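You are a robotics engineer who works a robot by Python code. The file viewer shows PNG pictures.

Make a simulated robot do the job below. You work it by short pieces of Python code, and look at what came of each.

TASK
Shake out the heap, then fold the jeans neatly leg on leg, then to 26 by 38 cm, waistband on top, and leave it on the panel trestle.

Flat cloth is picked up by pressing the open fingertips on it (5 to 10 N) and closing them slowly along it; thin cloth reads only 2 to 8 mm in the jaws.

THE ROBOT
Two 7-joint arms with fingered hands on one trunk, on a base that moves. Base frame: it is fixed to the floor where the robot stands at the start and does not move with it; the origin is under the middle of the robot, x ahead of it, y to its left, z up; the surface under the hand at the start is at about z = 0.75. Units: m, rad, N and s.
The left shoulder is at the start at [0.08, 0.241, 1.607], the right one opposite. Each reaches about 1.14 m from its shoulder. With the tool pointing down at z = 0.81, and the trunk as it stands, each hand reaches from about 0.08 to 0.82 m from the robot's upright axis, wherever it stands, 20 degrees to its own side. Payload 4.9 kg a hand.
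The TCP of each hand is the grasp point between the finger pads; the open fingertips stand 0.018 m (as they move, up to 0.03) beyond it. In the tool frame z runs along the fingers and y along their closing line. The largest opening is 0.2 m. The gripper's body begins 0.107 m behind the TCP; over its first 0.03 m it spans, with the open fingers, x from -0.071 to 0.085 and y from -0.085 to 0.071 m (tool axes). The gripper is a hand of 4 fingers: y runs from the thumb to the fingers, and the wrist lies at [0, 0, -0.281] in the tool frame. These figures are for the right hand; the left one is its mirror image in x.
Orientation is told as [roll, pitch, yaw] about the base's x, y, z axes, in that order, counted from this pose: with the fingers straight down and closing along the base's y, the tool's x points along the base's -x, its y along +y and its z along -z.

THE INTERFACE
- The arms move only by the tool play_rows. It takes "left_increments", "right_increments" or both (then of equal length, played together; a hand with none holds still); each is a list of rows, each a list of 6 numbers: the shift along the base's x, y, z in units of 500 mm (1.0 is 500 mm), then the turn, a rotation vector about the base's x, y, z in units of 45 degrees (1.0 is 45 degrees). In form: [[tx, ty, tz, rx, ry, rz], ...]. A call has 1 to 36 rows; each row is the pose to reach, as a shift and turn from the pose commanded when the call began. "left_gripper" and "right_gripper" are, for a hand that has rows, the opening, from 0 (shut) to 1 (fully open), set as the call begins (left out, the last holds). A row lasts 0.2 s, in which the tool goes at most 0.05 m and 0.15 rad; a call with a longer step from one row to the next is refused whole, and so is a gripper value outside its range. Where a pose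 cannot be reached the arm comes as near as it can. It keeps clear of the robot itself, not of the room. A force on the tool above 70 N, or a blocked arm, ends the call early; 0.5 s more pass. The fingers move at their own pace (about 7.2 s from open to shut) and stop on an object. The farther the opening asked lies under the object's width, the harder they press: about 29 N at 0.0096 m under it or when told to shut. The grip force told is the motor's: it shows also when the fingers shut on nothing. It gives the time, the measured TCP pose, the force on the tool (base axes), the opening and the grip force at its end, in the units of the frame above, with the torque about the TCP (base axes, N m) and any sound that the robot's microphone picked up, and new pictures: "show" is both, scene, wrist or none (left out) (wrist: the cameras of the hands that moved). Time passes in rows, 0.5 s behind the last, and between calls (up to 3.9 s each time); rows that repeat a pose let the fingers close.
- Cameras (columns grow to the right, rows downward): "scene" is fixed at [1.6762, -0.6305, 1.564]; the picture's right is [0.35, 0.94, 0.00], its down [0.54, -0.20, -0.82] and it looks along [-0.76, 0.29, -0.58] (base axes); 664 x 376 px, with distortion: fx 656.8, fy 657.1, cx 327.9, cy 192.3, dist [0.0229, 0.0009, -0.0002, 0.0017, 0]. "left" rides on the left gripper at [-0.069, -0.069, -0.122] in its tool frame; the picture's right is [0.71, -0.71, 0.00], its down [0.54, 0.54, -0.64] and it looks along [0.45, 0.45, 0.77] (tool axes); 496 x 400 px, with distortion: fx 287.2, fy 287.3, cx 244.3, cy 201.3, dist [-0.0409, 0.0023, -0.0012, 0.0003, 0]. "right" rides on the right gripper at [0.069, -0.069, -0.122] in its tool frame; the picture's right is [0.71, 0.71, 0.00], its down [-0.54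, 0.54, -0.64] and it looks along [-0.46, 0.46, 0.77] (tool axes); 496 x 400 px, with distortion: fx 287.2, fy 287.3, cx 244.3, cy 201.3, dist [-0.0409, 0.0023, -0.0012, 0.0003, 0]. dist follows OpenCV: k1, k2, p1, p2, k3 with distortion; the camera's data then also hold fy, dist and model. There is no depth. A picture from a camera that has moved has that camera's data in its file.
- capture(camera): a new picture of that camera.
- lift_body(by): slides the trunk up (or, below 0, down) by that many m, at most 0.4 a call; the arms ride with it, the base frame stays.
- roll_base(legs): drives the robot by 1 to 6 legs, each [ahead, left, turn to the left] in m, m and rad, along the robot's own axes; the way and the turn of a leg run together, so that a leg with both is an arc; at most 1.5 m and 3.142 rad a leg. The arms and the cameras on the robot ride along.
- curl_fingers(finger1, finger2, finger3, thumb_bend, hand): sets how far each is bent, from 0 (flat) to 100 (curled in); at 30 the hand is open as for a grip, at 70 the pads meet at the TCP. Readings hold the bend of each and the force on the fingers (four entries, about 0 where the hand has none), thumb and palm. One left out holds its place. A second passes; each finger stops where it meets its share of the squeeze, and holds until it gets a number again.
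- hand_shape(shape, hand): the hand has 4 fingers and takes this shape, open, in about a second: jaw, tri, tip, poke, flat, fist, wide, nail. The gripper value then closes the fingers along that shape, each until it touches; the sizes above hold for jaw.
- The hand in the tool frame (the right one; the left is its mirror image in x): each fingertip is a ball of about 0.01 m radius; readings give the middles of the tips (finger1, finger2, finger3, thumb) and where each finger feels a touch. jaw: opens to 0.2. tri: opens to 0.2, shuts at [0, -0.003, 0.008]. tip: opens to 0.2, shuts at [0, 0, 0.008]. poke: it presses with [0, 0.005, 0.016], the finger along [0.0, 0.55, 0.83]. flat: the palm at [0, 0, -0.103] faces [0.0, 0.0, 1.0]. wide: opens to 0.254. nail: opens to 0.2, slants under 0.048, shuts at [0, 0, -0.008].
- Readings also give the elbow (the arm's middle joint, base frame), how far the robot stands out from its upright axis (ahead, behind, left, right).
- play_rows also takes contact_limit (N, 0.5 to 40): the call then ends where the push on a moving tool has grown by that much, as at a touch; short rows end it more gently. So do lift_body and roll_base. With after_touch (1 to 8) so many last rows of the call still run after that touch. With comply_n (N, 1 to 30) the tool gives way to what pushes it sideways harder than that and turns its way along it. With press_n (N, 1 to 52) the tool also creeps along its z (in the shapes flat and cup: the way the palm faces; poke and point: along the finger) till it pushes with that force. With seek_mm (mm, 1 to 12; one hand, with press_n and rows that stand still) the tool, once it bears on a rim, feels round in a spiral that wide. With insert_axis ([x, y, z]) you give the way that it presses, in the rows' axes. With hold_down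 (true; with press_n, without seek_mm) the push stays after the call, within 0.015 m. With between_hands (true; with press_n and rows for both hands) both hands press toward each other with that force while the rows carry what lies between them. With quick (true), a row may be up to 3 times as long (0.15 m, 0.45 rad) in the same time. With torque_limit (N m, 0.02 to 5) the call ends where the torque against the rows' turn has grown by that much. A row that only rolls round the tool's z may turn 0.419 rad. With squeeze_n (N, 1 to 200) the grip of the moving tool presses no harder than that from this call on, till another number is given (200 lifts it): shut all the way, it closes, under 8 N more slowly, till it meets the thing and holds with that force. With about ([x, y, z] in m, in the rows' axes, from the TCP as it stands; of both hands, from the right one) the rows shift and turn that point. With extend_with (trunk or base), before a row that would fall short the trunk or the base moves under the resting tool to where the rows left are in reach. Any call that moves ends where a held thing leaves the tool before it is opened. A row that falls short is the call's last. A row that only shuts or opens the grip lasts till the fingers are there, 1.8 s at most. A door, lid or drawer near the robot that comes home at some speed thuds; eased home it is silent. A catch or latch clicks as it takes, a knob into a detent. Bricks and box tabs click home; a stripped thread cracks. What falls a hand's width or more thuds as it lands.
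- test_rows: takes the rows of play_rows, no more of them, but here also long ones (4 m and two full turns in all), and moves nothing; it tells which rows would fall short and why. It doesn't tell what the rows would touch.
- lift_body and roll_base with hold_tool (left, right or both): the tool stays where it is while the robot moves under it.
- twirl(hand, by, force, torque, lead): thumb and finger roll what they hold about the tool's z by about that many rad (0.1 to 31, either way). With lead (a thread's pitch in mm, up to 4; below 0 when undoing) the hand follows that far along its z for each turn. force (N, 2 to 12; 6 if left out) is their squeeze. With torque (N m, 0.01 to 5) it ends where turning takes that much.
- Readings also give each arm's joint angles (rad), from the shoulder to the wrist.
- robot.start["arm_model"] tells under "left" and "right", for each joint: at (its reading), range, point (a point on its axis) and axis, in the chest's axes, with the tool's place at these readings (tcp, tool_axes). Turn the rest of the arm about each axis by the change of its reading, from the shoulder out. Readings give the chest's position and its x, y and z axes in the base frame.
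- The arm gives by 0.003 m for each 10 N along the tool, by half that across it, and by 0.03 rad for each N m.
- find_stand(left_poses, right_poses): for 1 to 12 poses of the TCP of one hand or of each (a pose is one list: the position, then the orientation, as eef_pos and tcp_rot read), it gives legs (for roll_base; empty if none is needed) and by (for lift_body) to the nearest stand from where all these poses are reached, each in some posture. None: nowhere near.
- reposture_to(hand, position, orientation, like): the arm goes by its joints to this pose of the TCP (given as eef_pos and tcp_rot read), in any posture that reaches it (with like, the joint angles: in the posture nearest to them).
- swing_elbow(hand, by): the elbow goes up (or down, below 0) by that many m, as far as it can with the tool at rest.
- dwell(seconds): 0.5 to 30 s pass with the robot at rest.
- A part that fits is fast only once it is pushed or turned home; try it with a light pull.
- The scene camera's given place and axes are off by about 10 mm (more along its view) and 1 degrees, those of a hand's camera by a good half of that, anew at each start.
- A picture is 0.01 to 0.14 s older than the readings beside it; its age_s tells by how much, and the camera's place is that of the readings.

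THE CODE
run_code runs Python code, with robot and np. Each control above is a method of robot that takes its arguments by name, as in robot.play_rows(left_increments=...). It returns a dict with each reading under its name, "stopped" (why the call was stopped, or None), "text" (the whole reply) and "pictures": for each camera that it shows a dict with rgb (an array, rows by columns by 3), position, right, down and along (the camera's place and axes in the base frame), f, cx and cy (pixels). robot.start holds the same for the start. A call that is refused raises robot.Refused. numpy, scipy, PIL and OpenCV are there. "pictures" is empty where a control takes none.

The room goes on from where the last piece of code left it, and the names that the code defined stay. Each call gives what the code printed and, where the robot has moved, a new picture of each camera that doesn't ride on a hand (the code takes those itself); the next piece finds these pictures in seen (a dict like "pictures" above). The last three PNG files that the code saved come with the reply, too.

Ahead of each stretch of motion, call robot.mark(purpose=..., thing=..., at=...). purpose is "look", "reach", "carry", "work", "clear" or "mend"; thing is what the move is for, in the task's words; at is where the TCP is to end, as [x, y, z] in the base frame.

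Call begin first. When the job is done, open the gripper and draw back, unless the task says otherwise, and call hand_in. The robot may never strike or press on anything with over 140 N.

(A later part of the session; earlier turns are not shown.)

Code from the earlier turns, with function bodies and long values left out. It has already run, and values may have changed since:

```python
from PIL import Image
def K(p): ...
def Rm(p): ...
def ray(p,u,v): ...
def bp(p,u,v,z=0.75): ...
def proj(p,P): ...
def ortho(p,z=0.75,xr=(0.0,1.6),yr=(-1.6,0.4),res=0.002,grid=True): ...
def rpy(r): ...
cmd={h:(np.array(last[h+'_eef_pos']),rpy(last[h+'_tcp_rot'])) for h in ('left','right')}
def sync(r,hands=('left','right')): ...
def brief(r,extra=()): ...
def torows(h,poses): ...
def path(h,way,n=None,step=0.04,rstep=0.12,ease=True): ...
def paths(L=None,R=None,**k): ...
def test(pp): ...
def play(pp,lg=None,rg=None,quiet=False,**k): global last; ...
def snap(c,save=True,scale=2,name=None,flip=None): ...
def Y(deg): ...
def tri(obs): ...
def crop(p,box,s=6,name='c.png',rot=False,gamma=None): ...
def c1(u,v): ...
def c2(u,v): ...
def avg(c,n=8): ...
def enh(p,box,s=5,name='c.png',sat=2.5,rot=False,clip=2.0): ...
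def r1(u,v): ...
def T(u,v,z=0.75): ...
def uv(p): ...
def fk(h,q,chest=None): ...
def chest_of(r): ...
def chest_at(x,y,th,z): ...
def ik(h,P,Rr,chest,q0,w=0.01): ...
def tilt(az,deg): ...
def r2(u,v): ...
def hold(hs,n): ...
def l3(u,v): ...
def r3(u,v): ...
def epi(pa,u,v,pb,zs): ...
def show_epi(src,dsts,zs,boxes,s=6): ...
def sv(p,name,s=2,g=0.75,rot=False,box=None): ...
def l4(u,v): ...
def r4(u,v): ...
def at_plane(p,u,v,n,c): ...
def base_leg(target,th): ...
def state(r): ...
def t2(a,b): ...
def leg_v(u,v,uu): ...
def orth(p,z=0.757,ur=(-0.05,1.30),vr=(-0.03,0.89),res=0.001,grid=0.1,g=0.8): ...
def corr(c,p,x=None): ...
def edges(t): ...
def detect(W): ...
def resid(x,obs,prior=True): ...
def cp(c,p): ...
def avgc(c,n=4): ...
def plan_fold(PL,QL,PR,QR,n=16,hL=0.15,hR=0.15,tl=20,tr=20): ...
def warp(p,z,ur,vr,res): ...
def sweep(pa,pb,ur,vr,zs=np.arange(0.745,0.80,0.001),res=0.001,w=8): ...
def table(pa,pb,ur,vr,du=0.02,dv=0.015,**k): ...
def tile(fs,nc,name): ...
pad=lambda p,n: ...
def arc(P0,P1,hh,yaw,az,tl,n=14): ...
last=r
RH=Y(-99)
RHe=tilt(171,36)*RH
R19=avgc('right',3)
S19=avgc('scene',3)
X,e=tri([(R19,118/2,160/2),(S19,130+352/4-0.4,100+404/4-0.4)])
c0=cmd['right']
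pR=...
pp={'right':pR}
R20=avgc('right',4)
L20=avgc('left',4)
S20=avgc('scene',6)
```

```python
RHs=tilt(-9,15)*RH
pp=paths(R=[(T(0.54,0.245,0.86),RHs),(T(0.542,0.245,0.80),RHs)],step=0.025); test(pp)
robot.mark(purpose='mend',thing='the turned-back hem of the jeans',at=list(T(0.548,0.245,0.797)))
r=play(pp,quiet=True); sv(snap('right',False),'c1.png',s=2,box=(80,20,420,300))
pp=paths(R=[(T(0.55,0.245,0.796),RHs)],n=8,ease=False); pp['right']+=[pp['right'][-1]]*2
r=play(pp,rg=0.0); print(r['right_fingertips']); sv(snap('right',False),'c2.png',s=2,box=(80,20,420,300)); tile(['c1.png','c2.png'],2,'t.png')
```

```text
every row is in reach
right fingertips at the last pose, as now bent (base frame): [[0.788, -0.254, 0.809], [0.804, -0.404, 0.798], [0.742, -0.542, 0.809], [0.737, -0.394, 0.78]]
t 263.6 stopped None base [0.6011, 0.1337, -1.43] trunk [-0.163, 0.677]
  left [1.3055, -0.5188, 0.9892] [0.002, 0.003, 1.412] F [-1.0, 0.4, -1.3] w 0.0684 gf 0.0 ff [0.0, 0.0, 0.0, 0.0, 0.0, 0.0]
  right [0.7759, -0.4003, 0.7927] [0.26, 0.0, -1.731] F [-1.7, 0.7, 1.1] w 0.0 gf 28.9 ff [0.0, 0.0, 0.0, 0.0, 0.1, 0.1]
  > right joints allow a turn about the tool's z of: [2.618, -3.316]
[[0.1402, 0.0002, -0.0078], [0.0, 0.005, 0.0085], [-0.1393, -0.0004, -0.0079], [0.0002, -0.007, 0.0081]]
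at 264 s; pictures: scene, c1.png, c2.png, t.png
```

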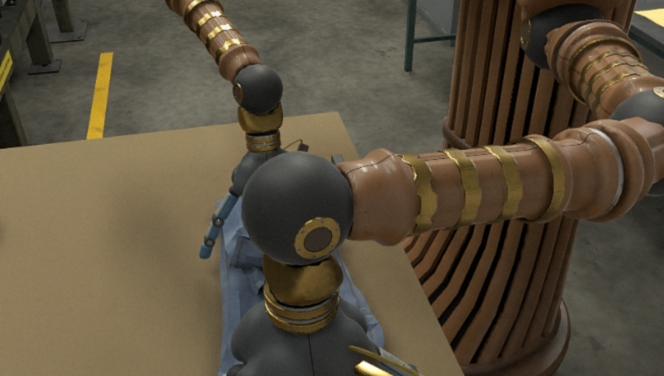

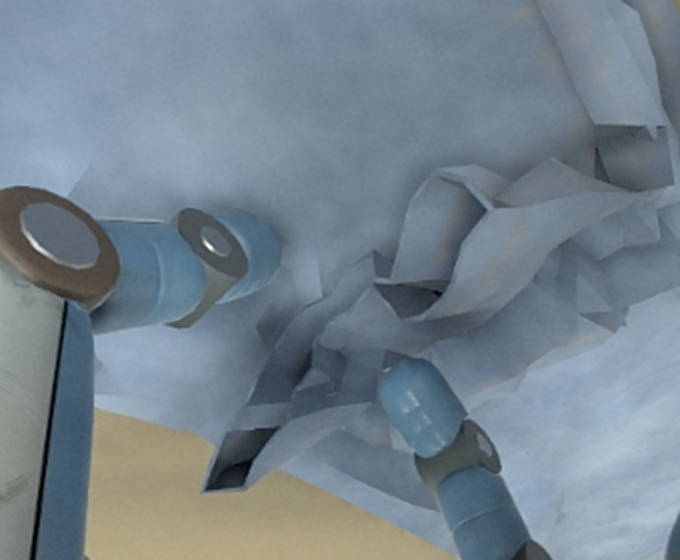

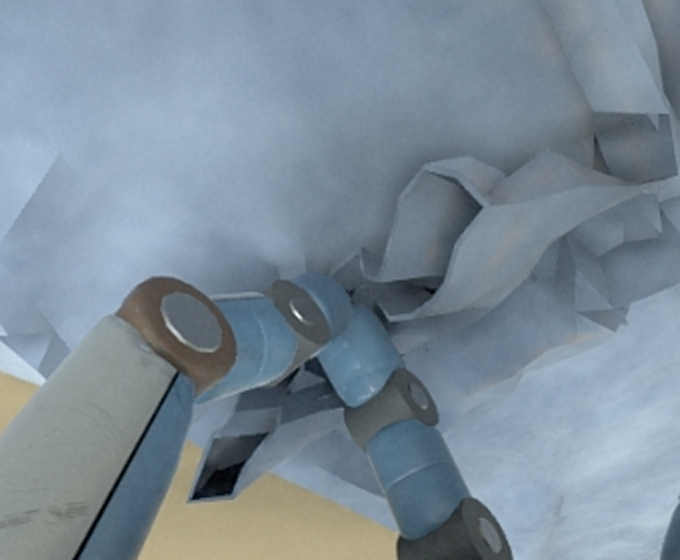

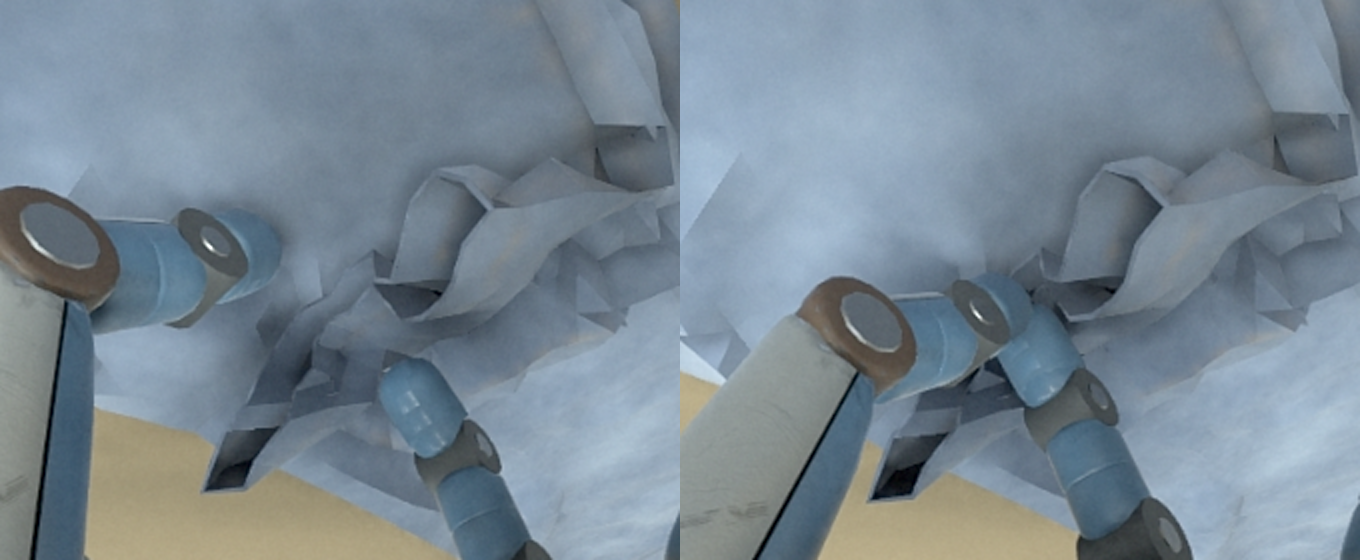

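```python
state(last)
ps=avgc('scene',4); pr=avgc('right',4); pl=avgc('left',4)
sv(ps,'s.png',s=2); sv(pr,'r.png',s=2); sv(pl,'l.png',s=2)
print(cmd)
```

```text
axis uv [ 0.293 -0.255] heading -81.9 L [1.091 0.28 ] 0.9892 R [0.549 0.245] 0.7927 chest z 1.1439
{'left': (array([ 1.30477864, -0.5190663 ,  0.99      ]), Rotation.from_matrix(array([[ 1.56434465e-01, -9.87688341e-01,  5.63306388e-19],
                            [ 9.87688341e-01,  1.56434465e-01, -6.59547040e-19],
                            [ 5.63306388e-19,  6.59547040e-19,  1.00000000e+00]]))), 'right': (array([ 0.77690214, -0.4000226 ,  0.796     ]), Rotation.from_matrix(array([[-0.15643447,  0.95403368, -0.25563255],
                            [-0.98768834, -0.15110409,  0.04048822],
                            [ 0.        ,  0.25881905,  0.96592583]])))}
at 265 s; pictures: s.png, r.png, l.png
```

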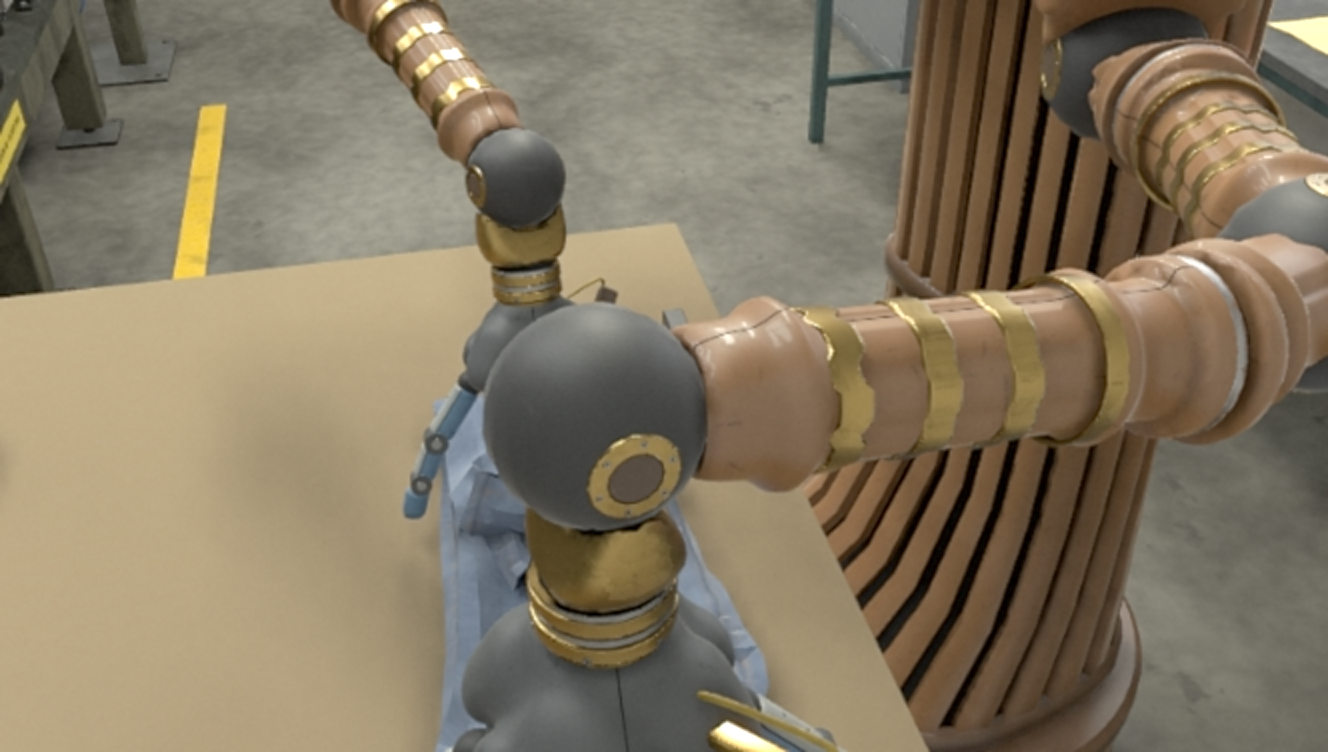

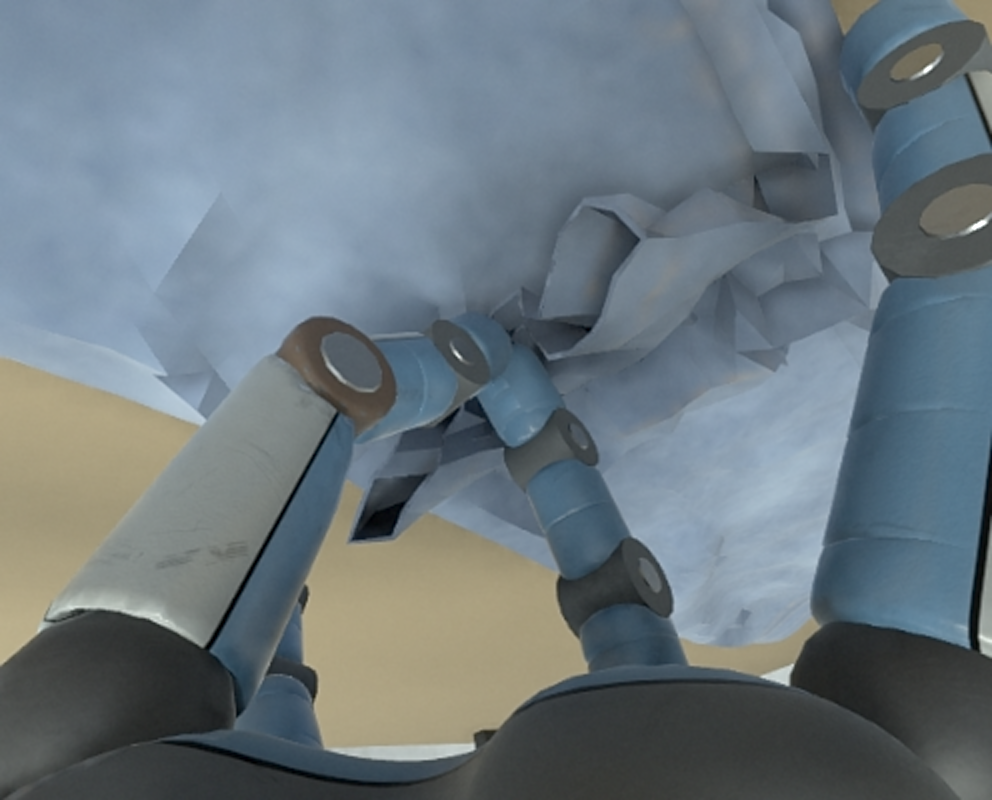

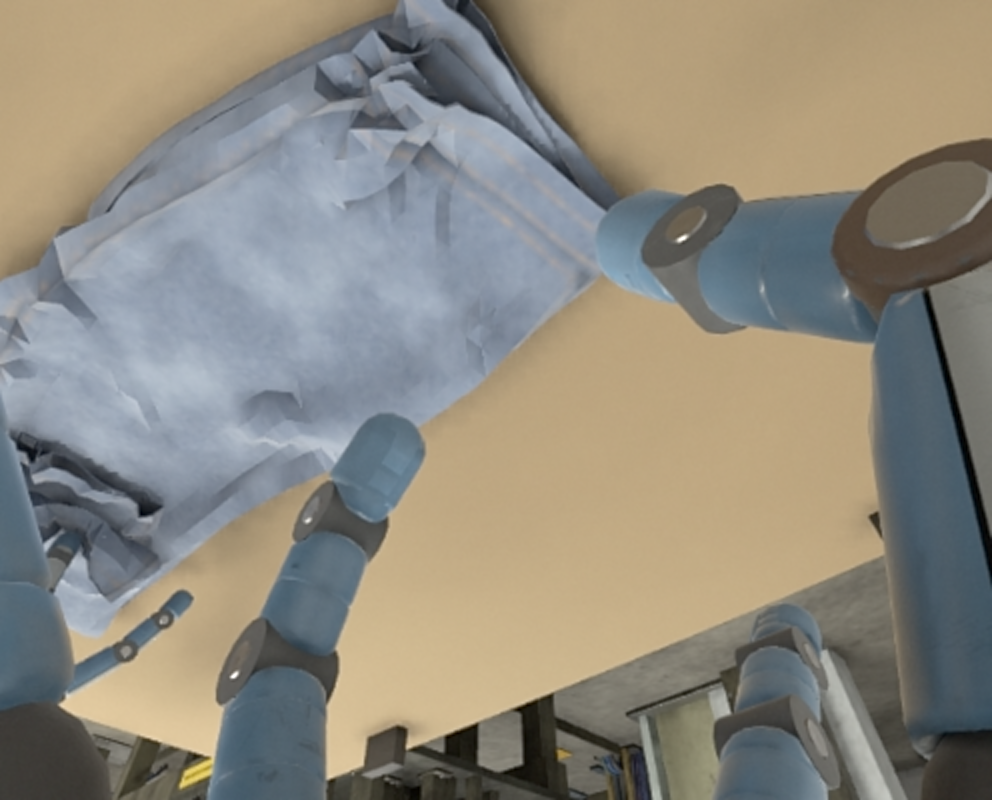

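```python
print(last['text'])
enh(pr,(130,40,460,300),s=4,name='c.png',sat=1.5)
enh(pl,(0,190,130,330),s=7,name='d.png',sat=1.5)
enh(ps,(200,180,300,320),s=7,name='e.png',sat=1.5)
```

```text
t: 263.6
left_eef_pos: [1.3055, -0.5188, 0.9892]
left_tcp_rot: [0.002, 0.003, 1.412]
left_contact_force: [-1.0, 0.4, -1.3]
left_mean force: [-1.17, 0.33, -1.31]
left_torque: [-0.2, -0.08, 0.05]
left_gripper_width: 0.0684
left_gripper_force: 0.0
left_shape: tip
left_bend: [0.0, 56.0, 0.0, 57.0]
left_finger forces: [0.0, 0.0, 0.0, 0.0, 0.0, 0.0]
left_fingertips: [[-0.1447, 0.0007, -0.0117], [0.0001, 0.0454, 0.008], [0.1451, 0.0002, -0.0117], [0.0, -0.0449, 0.0086]]
left_joint angles: [1.065, 1.698, -1.449, 1.159, 1.639, -1.726, -1.761]
left_elbow: [1.249, -0.107, 1.2061]
right_eef_pos: [0.7759, -0.4003, 0.7927]
right_tcp_rot: [0.26, 0.0, -1.731]
right_contact_force: [-1.7, 0.7, 1.1]
right_mean force: [-1.67, 0.73, 1.16]
right_torque: [-0.39, -0.11, 0.06]
right_gripper_width: 0.0
right_gripper_force: 28.9
right_shape: tip
right_bend: [2.0, 71.0, 0.0, 70.0]
right_finger forces: [0.0, 0.0, 0.0, 0.0, 0.1, 0.1]
right_fingertips: [[0.1402, 0.0002, -0.0078], [0.0, 0.005, 0.0085], [-0.1393, -0.0004, -0.0079], [0.0002, -0.007, 0.0081]]
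right_joint angles: [0.375, 1.702, -1.848, 2.018, 1.461, -1.021, 0.398]
right_elbow: [0.307, -0.419, 1.191]
right joints allow a turn about the tool's z of: [2.618, -3.316]
trunk travel left (down, up): [-0.163, 0.677]
robot x, y, heading: [0.6011, 0.1337, -1.43]
stands out: [0.9, 0.3, 0.72, 0.44]
chest position: [0.603, 0.1306, 1.1439]
chest axes: [[0.1389, -0.9903, -0.0049], [0.9903, 0.1389, -0.0021], [0.0028, -0.0046, 1.0]]
at 265 s; pictures: c.png, d.png, e.png
```

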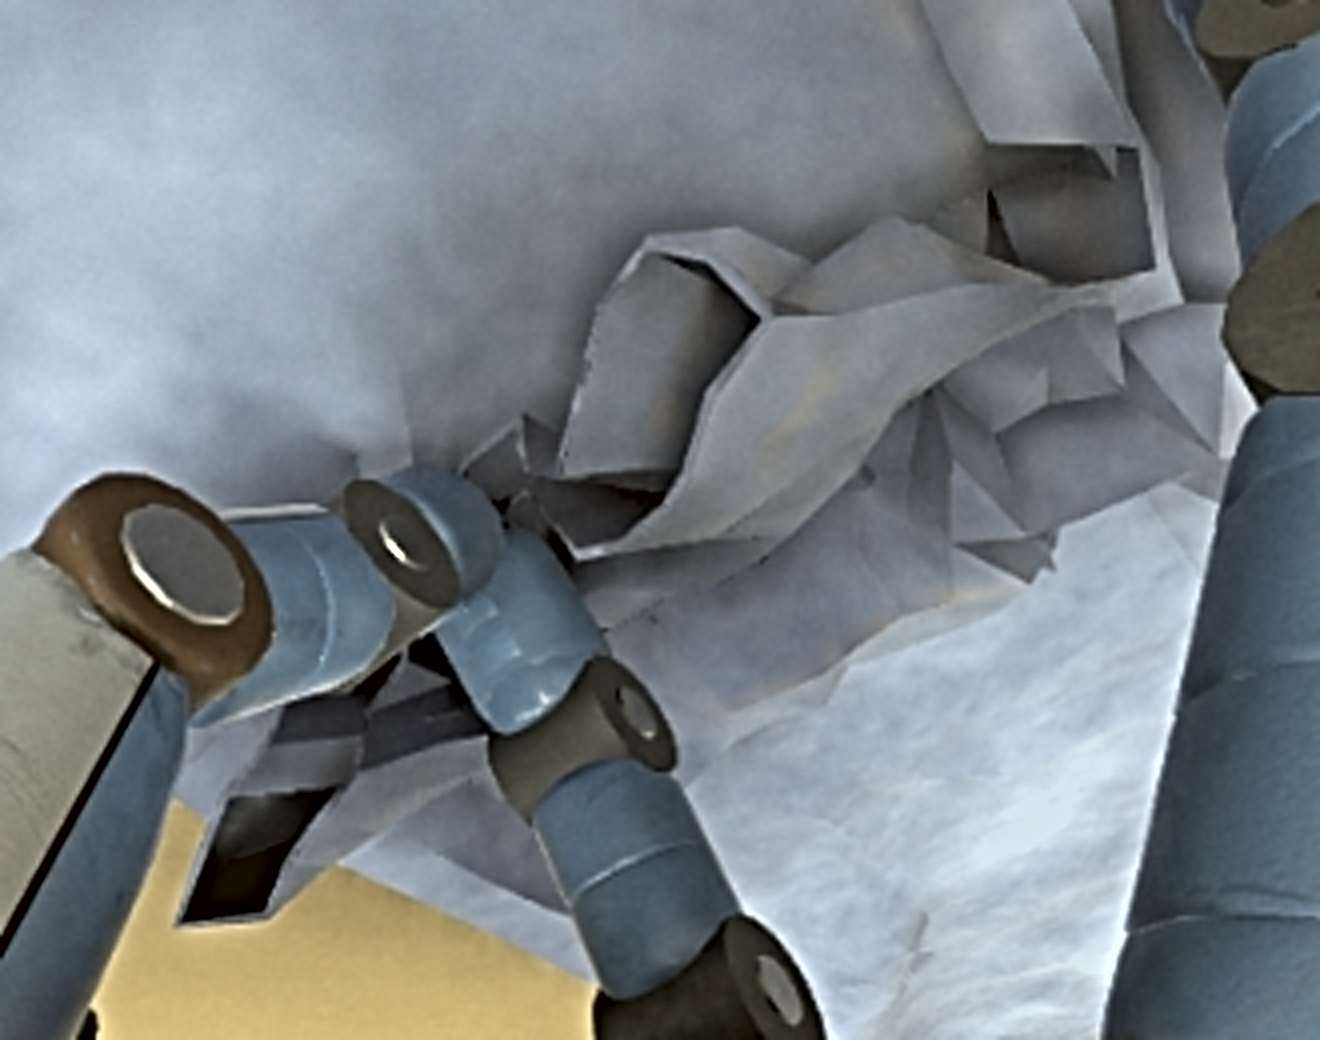

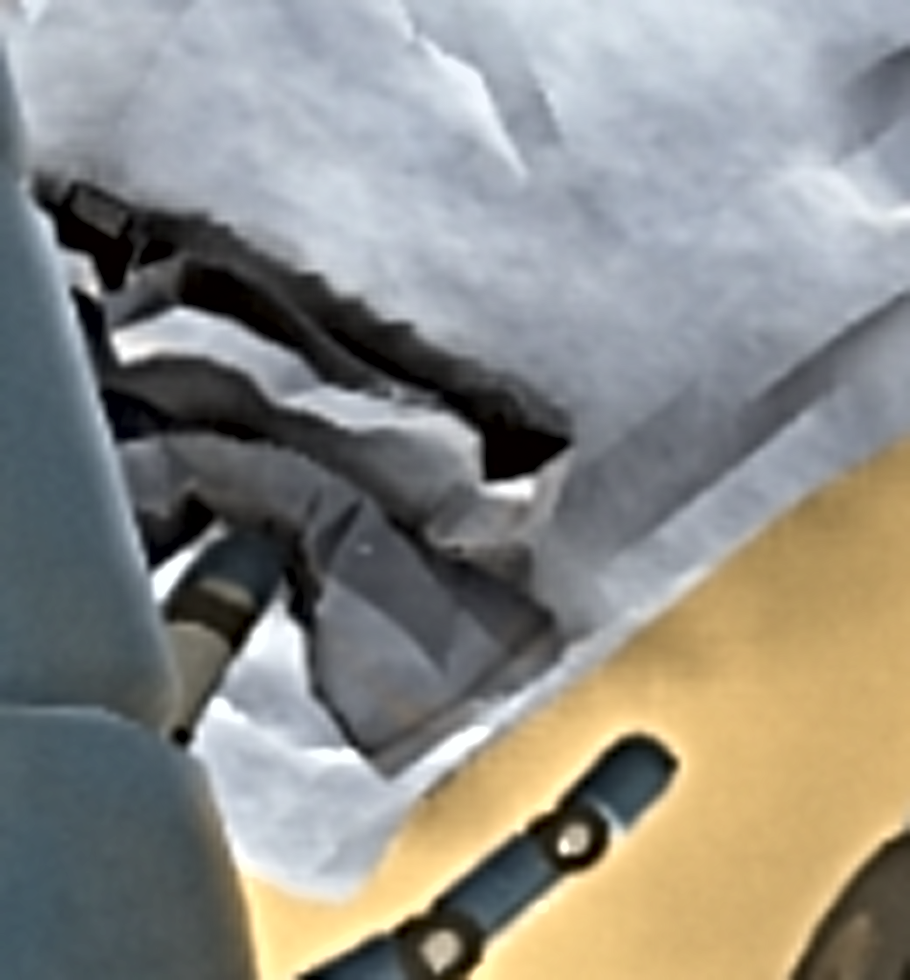

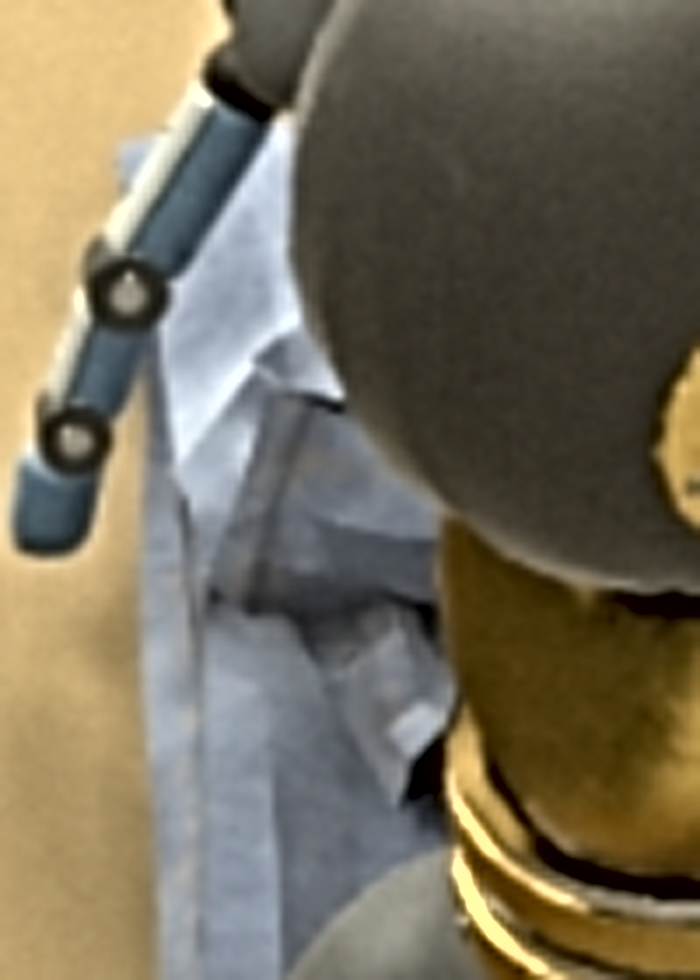

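```python
def show(X,n=''): print(n,uv(X).round(3),round(X[2],3))
A=(pr,130+180/4-0.4,40+925/4-0.4); B=(pr,130+272/4-0.4,40+915/4-0.4)
for nm,obs in {'A':[A,(pl,388/7-0.4,190+778/7-0.4)],'As':[A,(ps,200+275/7-.4,180+395/7-.4)],'As2':[A,(ps,200+305/7-.4,180+400/7-.4)],'Bs':[B,(ps,200+305/7-.4,180+400/7-.4)],'Bs1':[B,(ps,200+275/7-.4,180+395/7-.4)],
  'crease corner':[(pl,555/7-.4,190+625/7-.4),(ps,200+210/7-.4,180+600/7-.4)],
  'flat hem corner':[(pl,568/7-.4,190+440/7-.4),(ps,200+400/7-.4,180+805/7-.4)]}.items():
    X,e=tri(obs); show(X,nm); print('   ',e)
for nm,(x,y) in dict(loopTop=(650,240),loop2=(765,318),loop3=(578,555),loopbase=(560,472),outer=(1150,270),outer2=(1135,148),outer3=(985,142),flat=(1035,580),mouth1=(228,797),mouth2=(337,787)).items():
    print(nm,[(z,uv(bp(pr,130+x/4-.4,40+y/4-.4,z)).round(3).tolist()) for z in (0.77,0.785,0.80)])
print(uv(np.array(pr['position'])),pr['position'][2])
```

```text
A [0.541 0.305] 0.815
    [array([ 0.7, -1.1]), array([0.1, 0.4])]
As [0.543 0.308] 0.814
    [array([ 0.5, -0.5]), array([-0.2, -0.2])]
As2 [0.543 0.303] 0.813
    [array([ 5. , -4.5]), array([-1.7, -1.3])]
Bs [0.552 0.299] 0.816
    [array([-2.1,  1.9]), array([0.8, 0.5])]
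Bs1 [0.552 0.304] 0.816
    [array([-6.3,  5.8]), array([2.4, 1.6])]
crease corner [0.546 0.328] 0.753
    [array([ 1.9, -0.4]), array([ 1.3, -1.5])]
flat hem corner [0.642 0.29 ] 0.76
    [array([ 1.1, -0.2]), array([ 0.7, -0.9])]
loopTop [(0.77, [0.539, 0.196]), (0.785, [0.528, 0.194]), (0.8, [0.517, 0.191])]
loop2 [(0.77, [0.562, 0.193]), (0.785, [0.549, 0.191]), (0.8, [0.535, 0.189])]
loop3 [(0.77, [0.577, 0.24]), (0.785, [0.562, 0.233]), (0.8, [0.547, 0.225])]
loopbase [(0.77, [0.56, 0.23]), (0.785, [0.547, 0.224]), (0.8, [0.534, 0.217])]
outer [(0.77, [0.604, 0.148]), (0.785, [0.586, 0.151]), (0.8, [0.567, 0.154])]
outer2 [(0.77, [0.581, 0.143]), (0.785, [0.565, 0.147]), (0.8, [0.549, 0.15])]
outer3 [(0.77, [0.563, 0.158]), (0.785, [0.549, 0.16]), (0.8, [0.536, 0.162])]
flat [(0.77, [0.662, 0.189]), (0.785, [0.637, 0.188]), (0.8, [0.612, 0.186])]
mouth1 [(0.77, [0.571, 0.328]), (0.785, [0.556, 0.31]), (0.8, [0.542, 0.292])]
mouth2 [(0.77, [0.588, 0.314]), (0.785, [0.571, 0.298]), (0.8, [0.555, 0.282])]
[0.44536453 0.17555291] 0.8990061105422951
at 265 s; pictures: none, as the robot has not moved
```

```python
pr0=pr
robot.mark(purpose='mend',thing='jeans hem',at=T(0.455,0.235,0.825).tolist())
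pp=paths(R=[(T(0.525,0.243,0.815),tilt(-9,10)*RH),(T(0.455,0.235,0.825),RH)],step=0.03)
test(pp)
r=play(pp,rg=0.12)
r=robot.curl_fingers(finger1=53,finger2=53,finger3=53,thumb_bend=53,hand='right'); last=r
brief(r,('fingertips',))
pr=avgc('right',4); sv(pr,'r.png')
table(pr0,pr,(0.44,0.66),(0.16,0.32))
```

```text
every row is in reach
right fingertips at the last pose, as now bent (base frame): [[0.702, -0.261, 0.816], [0.689, -0.376, 0.814], [0.665, -0.492, 0.817], [0.677, -0.374, 0.814]]
t 266.1 stopped None base [0.6011, 0.1337, -1.43] trunk [-0.163, 0.677]
  left [1.3058, -0.5187, 0.9891] [0.002, 0.003, 1.412] F [0.7, 0.0, -0.9] w 0.0684 gf 0.1 ff [0.0, 0.1, 0.0, 0.0, 0.0, 0.0]
  right [0.6845, -0.3755, 0.8222] [-0.005, 0.0, -1.731] F [-0.2, -0.1, 0.0] w 0.0241 gf 0.0 ff [0.0, 0.1, 0.1, 0.0, 0.1, 0.0]
  > right joints allow a turn about the tool's z of: [2.793, -3.316]
t 267.3 stopped None base [0.6011, 0.1337, -1.43] trunk [-0.163, 0.677]
  left [1.3055, -0.5188, 0.9892] [0.002, 0.003, 1.412] F [0.9, -0.2, -0.6] w 0.0684 gf 0.0 ff [0.1, 0.0, 0.0, 0.0, 0.1, 0.0] [[-0.1447, 0.0007, -0.0117], [0.0001, 0.0454, 0.008], [0.1451, 0.0002, -0.0117], [0.0, -0.0449, 0.0086]]
  right [0.6846, -0.3755, 0.8221] [-0.007, 0.0, -1.731] F [-0.3, -0.2, -0.1] w 0.0983 gf 0.1 ff [0.1, 0.0, 0.1, 0.1, 0.1, 0.0] [[0.1012, 0.0003, 0.0129], [0.0004, 0.0486, 0.0083], [-0.1011, 0.0002, 0.0107], [0.0003, -0.0523, 0.0076]]
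v\u      0.44    0.46    0.48    0.50    0.52    0.54    0.56    0.58    0.60    0.62    0.64    0.66
0.160       -       -       -       -       -       -       -       -       -       -       -       -
0.175       -       -       -       -       -   20/65    2/65       -       -       -       -       -
0.190       -       -       -       -   34/62   50/85   40/83   24/76    8/70   -5/63       -       -
0.205       -       -       -       -   40/64   40/86   35/77   24/71    6/65   -5/57       -       -
0.220       -       -   33/55   17/72   29/66   23/74   24/72       -   39/75   21/79    4/76   -5/61
0.235       -   23/71   19/85   -2/67   19/67    8/59       -       -   33/56   36/79    9/77   19/66
0.250       -   23/90   21/85   16/78       -       -       -       -       -   11/66    3/75   21/75
0.265       -   23/79   23/81    7/62       -       -       -       -       -       -   -5/74   24/81
0.280       -       -   24/66       -       -   50/62   50/76       -       -       -       -   22/77
0.295       -       -   29/82   27/65       -   50/60   50/80   39/72       -       -       -   20/59
0.310       -       -   26/69   27/57       -       -   49/57   39/62   27/71   27/76   22/66       -
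at 267 s; pictures: scene, r.png
```

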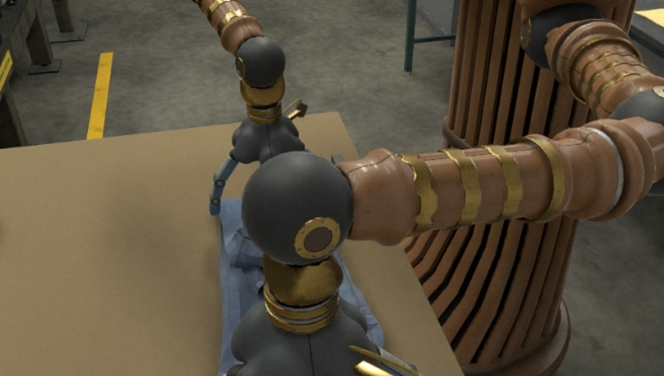

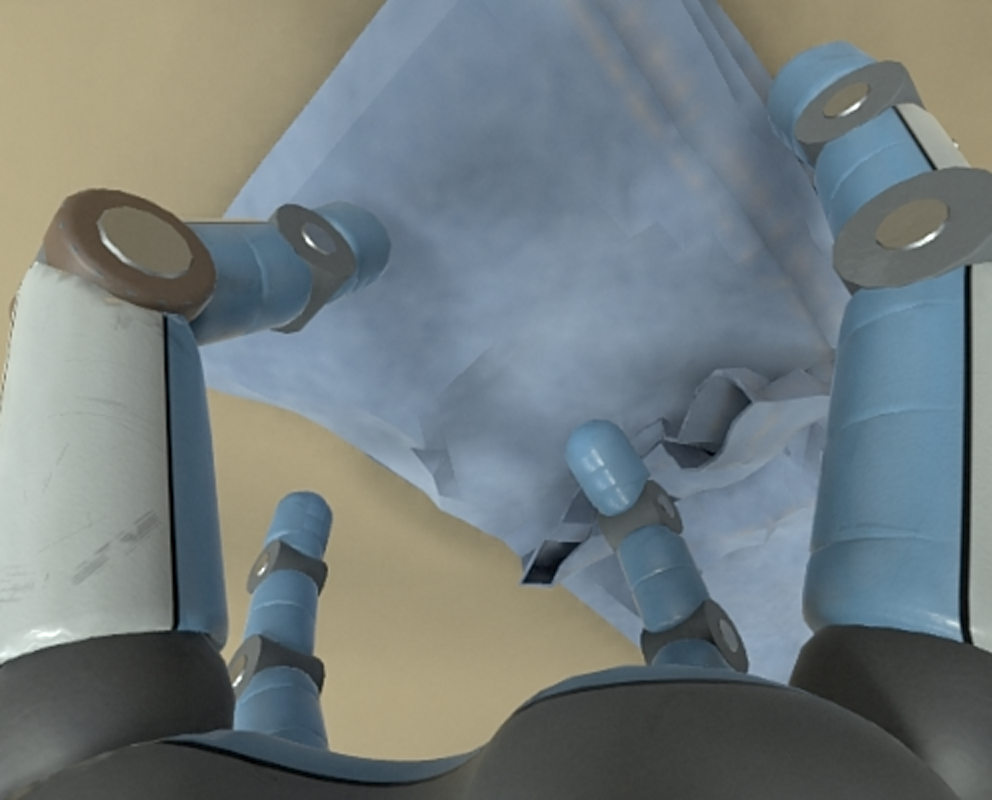

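```python
print(last['right_bend'],last['right_shape'])
r=robot.capture(camera='right')
print(r.keys()); print(r['text'][:1500])
p=avgc('right',2); sv(p,'r.png')
```

```text
[33.0, 54.0, 33.0, 53.0] fingers
dict_keys(['stopped', 'text', 'taken', 'pictures'])
taken
at 267 s; pictures: r.png
```

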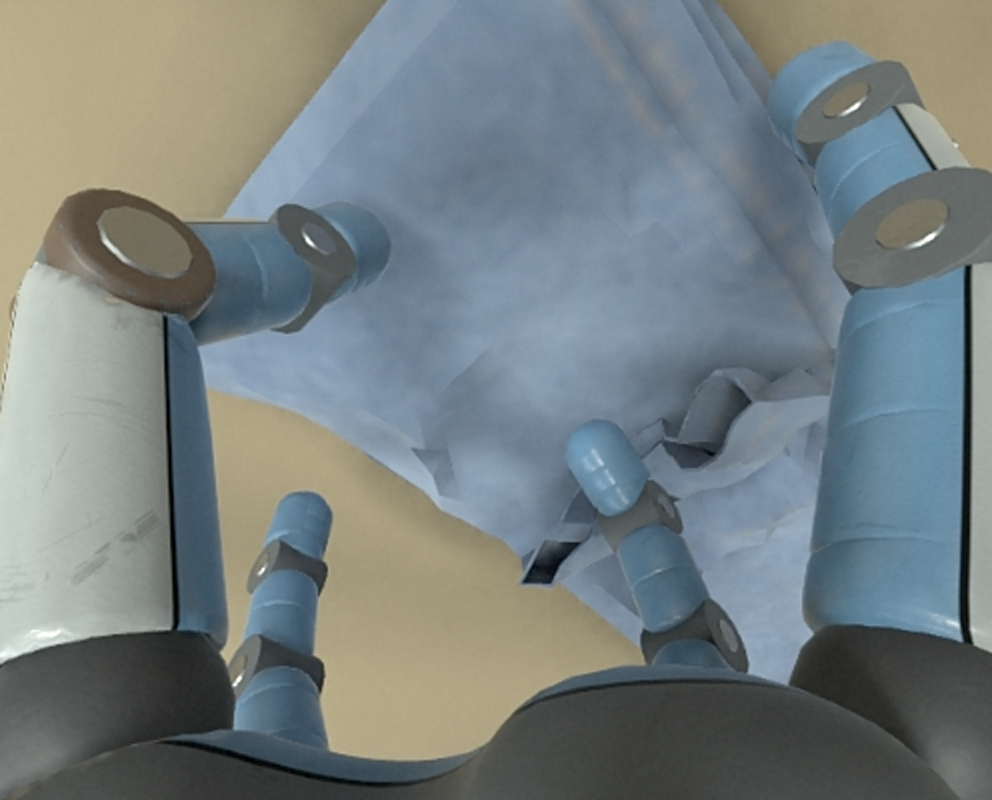

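```python
r=robot.curl_fingers(finger1=54,finger3=54,hand='right'); last=r
brief(r,('fingertips','bend'))
pr=avgc('right',4); sv(pr,'r.png')
```

```text
t 268.6 stopped None base [0.6011, 0.1337, -1.43] trunk [-0.163, 0.677]
  left [1.3055, -0.5188, 0.9892] [0.002, 0.003, 1.412] F [0.8, 0.0, -0.6] w 0.0684 gf 0.1 ff [0.0, 0.0, 0.0, 0.0, 0.0, 0.1] [[-0.1447, 0.0007, -0.0117], [0.0001, 0.0454, 0.008], [0.1451, 0.0002, -0.0117], [0.0, -0.0449, 0.0086]] [0.0, 56.0, 0.0, 57.0]
  right [0.6846, -0.3755, 0.8221] [-0.007, 0.0, -1.731] F [-0.3, -0.2, 0.0] w 0.0619 gf 0.1 ff [0.1, 0.0, 0.0, 0.1, 0.0, 0.0] [[0.0563, 0.0004, 0.011], [-0.0001, 0.0514, 0.0085], [-0.0549, 0.0, 0.0113], [0.0003, -0.0523, 0.0076]] [51.0, 53.0, 51.0, 53.0]
at 269 s; pictures: scene, r.png
```

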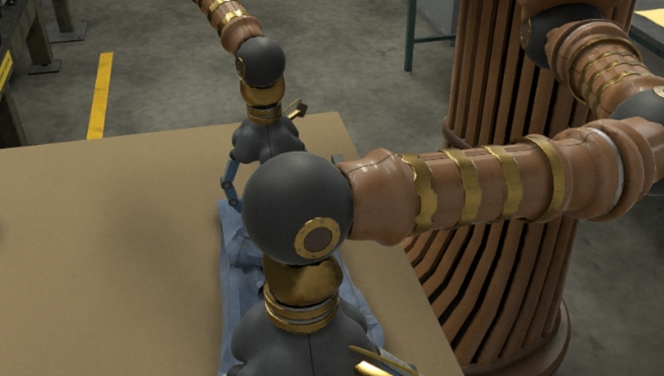

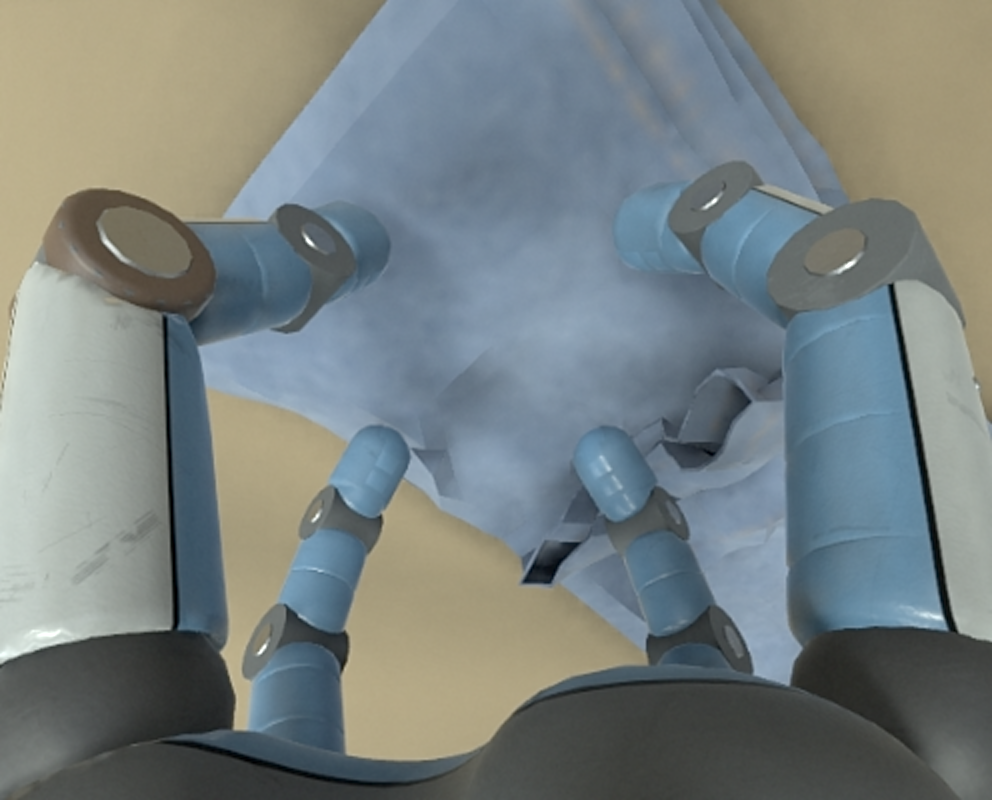

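```python
robot.mark(purpose='mend',thing='jeans hem',at=T(0.605,0.233,0.799).tolist())
pp=paths(R=[(T(0.462,0.234,0.805),RH),(T(0.48,0.233,0.799),RH),(T(0.605,0.233,0.799),RH)],step=0.015)
r=play(pp)
pr=avgc('right',4); sv(pr,'r.png'); pl=avgc('left',4); enh(pl,(0,150,180,340),s=5,name='d.png',sat=1.5)
```

```text
t 271.6 stopped None base [0.6011, 0.1337, -1.43] trunk [-0.163, 0.677]
  left [1.3054, -0.5188, 0.9892] [0.002, 0.003, 1.412] F [0.5, -1.1, -1.1] w 0.0684 gf 0.1 ff [0.0, 0.0, 0.0, 0.0, 0.1, 0.0]
  right [0.8329, -0.3968, 0.7962] [-0.005, 0.003, -1.731] F [-1.1, -1.7, 0.7] w 0.0572 gf 0.0 ff [0.1, 0.0, 0.0, 0.0, 0.1, 0.0]
  > right joints allow a turn about the tool's z of: [2.967, -3.316]
at 272 s; pictures: scene, r.png, d.png
```

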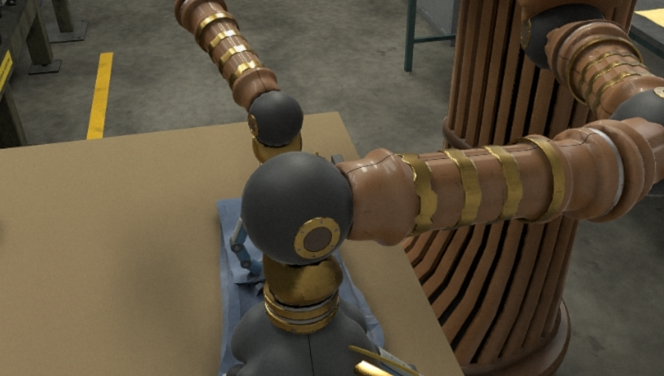

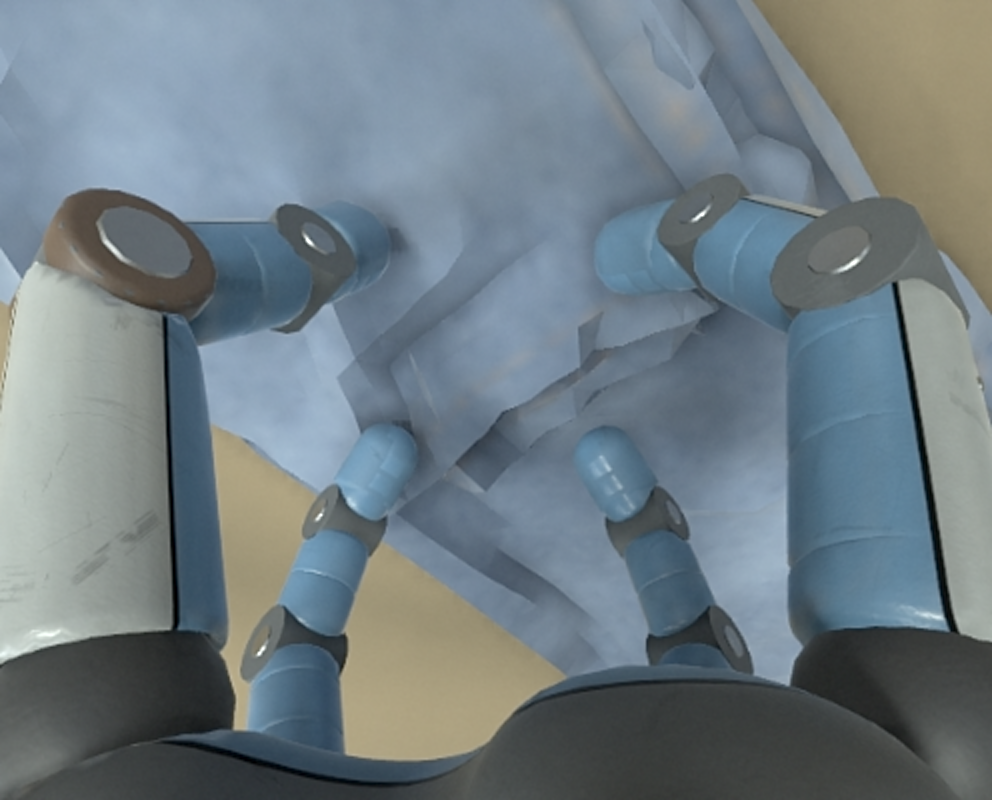

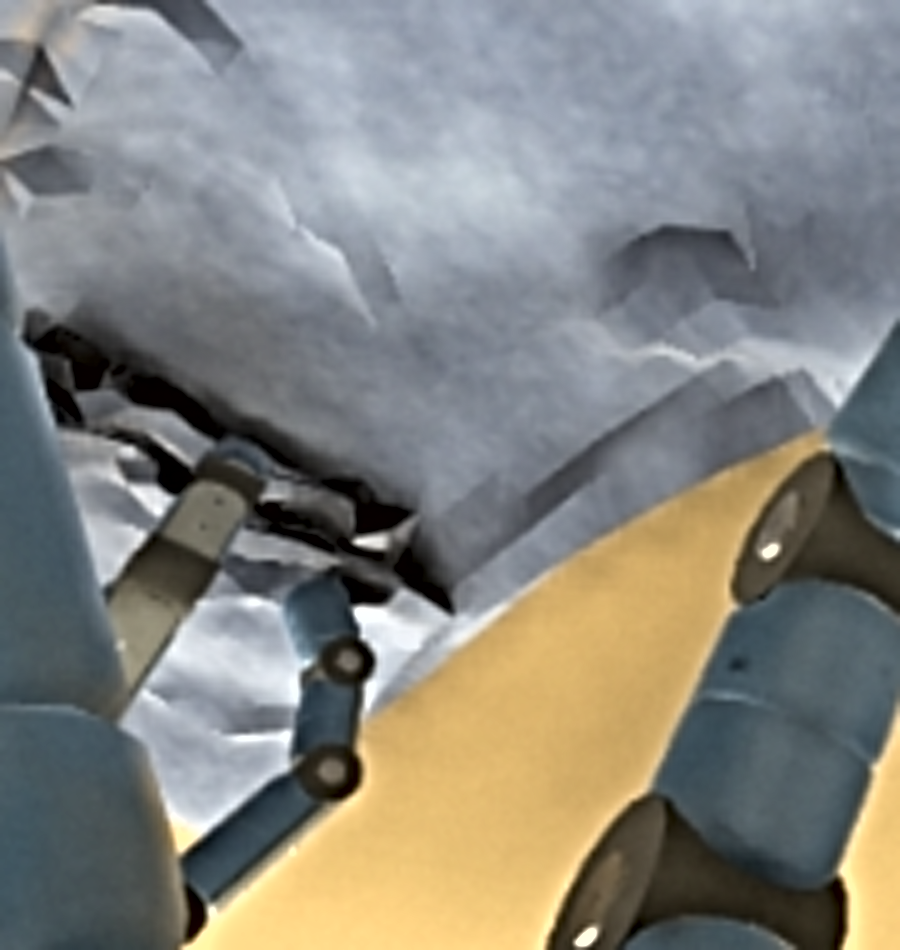

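```python
pr1=pr
robot.mark(purpose='mend',thing='jeans hem',at=T(0.70,0.233,0.803).tolist())
pp=paths(R=[(T(0.685,0.233,0.799),RH),(T(0.705,0.231,0.815),RH),(T(0.705,0.228,0.84),RH)],step=0.02)
r=play(pp,quiet=True)
robot.mark(purpose='clear',thing='jeans',at=T(0.50,0.19,0.98).tolist())
pp=paths(R=[(T(0.66,0.215,0.92),RH),(T(0.50,0.19,0.98),RH)],step=0.045)
r=play(pp)
pr=avgc('right',4); sv(pr,'r.png'); pl=avgc('left',4); enh(pl,(0,150,180,340),s=5,name='d.png',sat=1.5)
Image.fromarray(orth(pr,0.77,(0.3,1.15),(0.05,0.45),res=0.0007,grid=0.05)).save('o.png')
```

```text
t 275.9 stopped None base [0.6011, 0.1337, -1.43] trunk [-0.163, 0.677]
  left [1.3055, -0.5188, 0.9892] [0.002, 0.003, 1.412] F [-0.8, 2.2, -1.4] w 0.0684 gf 0.1 ff [0.0, 0.1, 0.0, 0.0, 0.0, 0.1]
  right [0.7354, -0.3384, 0.9767] [-0.002, 0.002, -1.731] F [-0.8, -1.0, 1.2] w 0.0572 gf 0.1 ff [0.0, 0.0, 0.0, 0.0, 0.0, 0.0]
  > right joints allow a turn about the tool's z of: [2.618, -3.491]
at 276 s; pictures: scene, r.png, d.png, o.png
```

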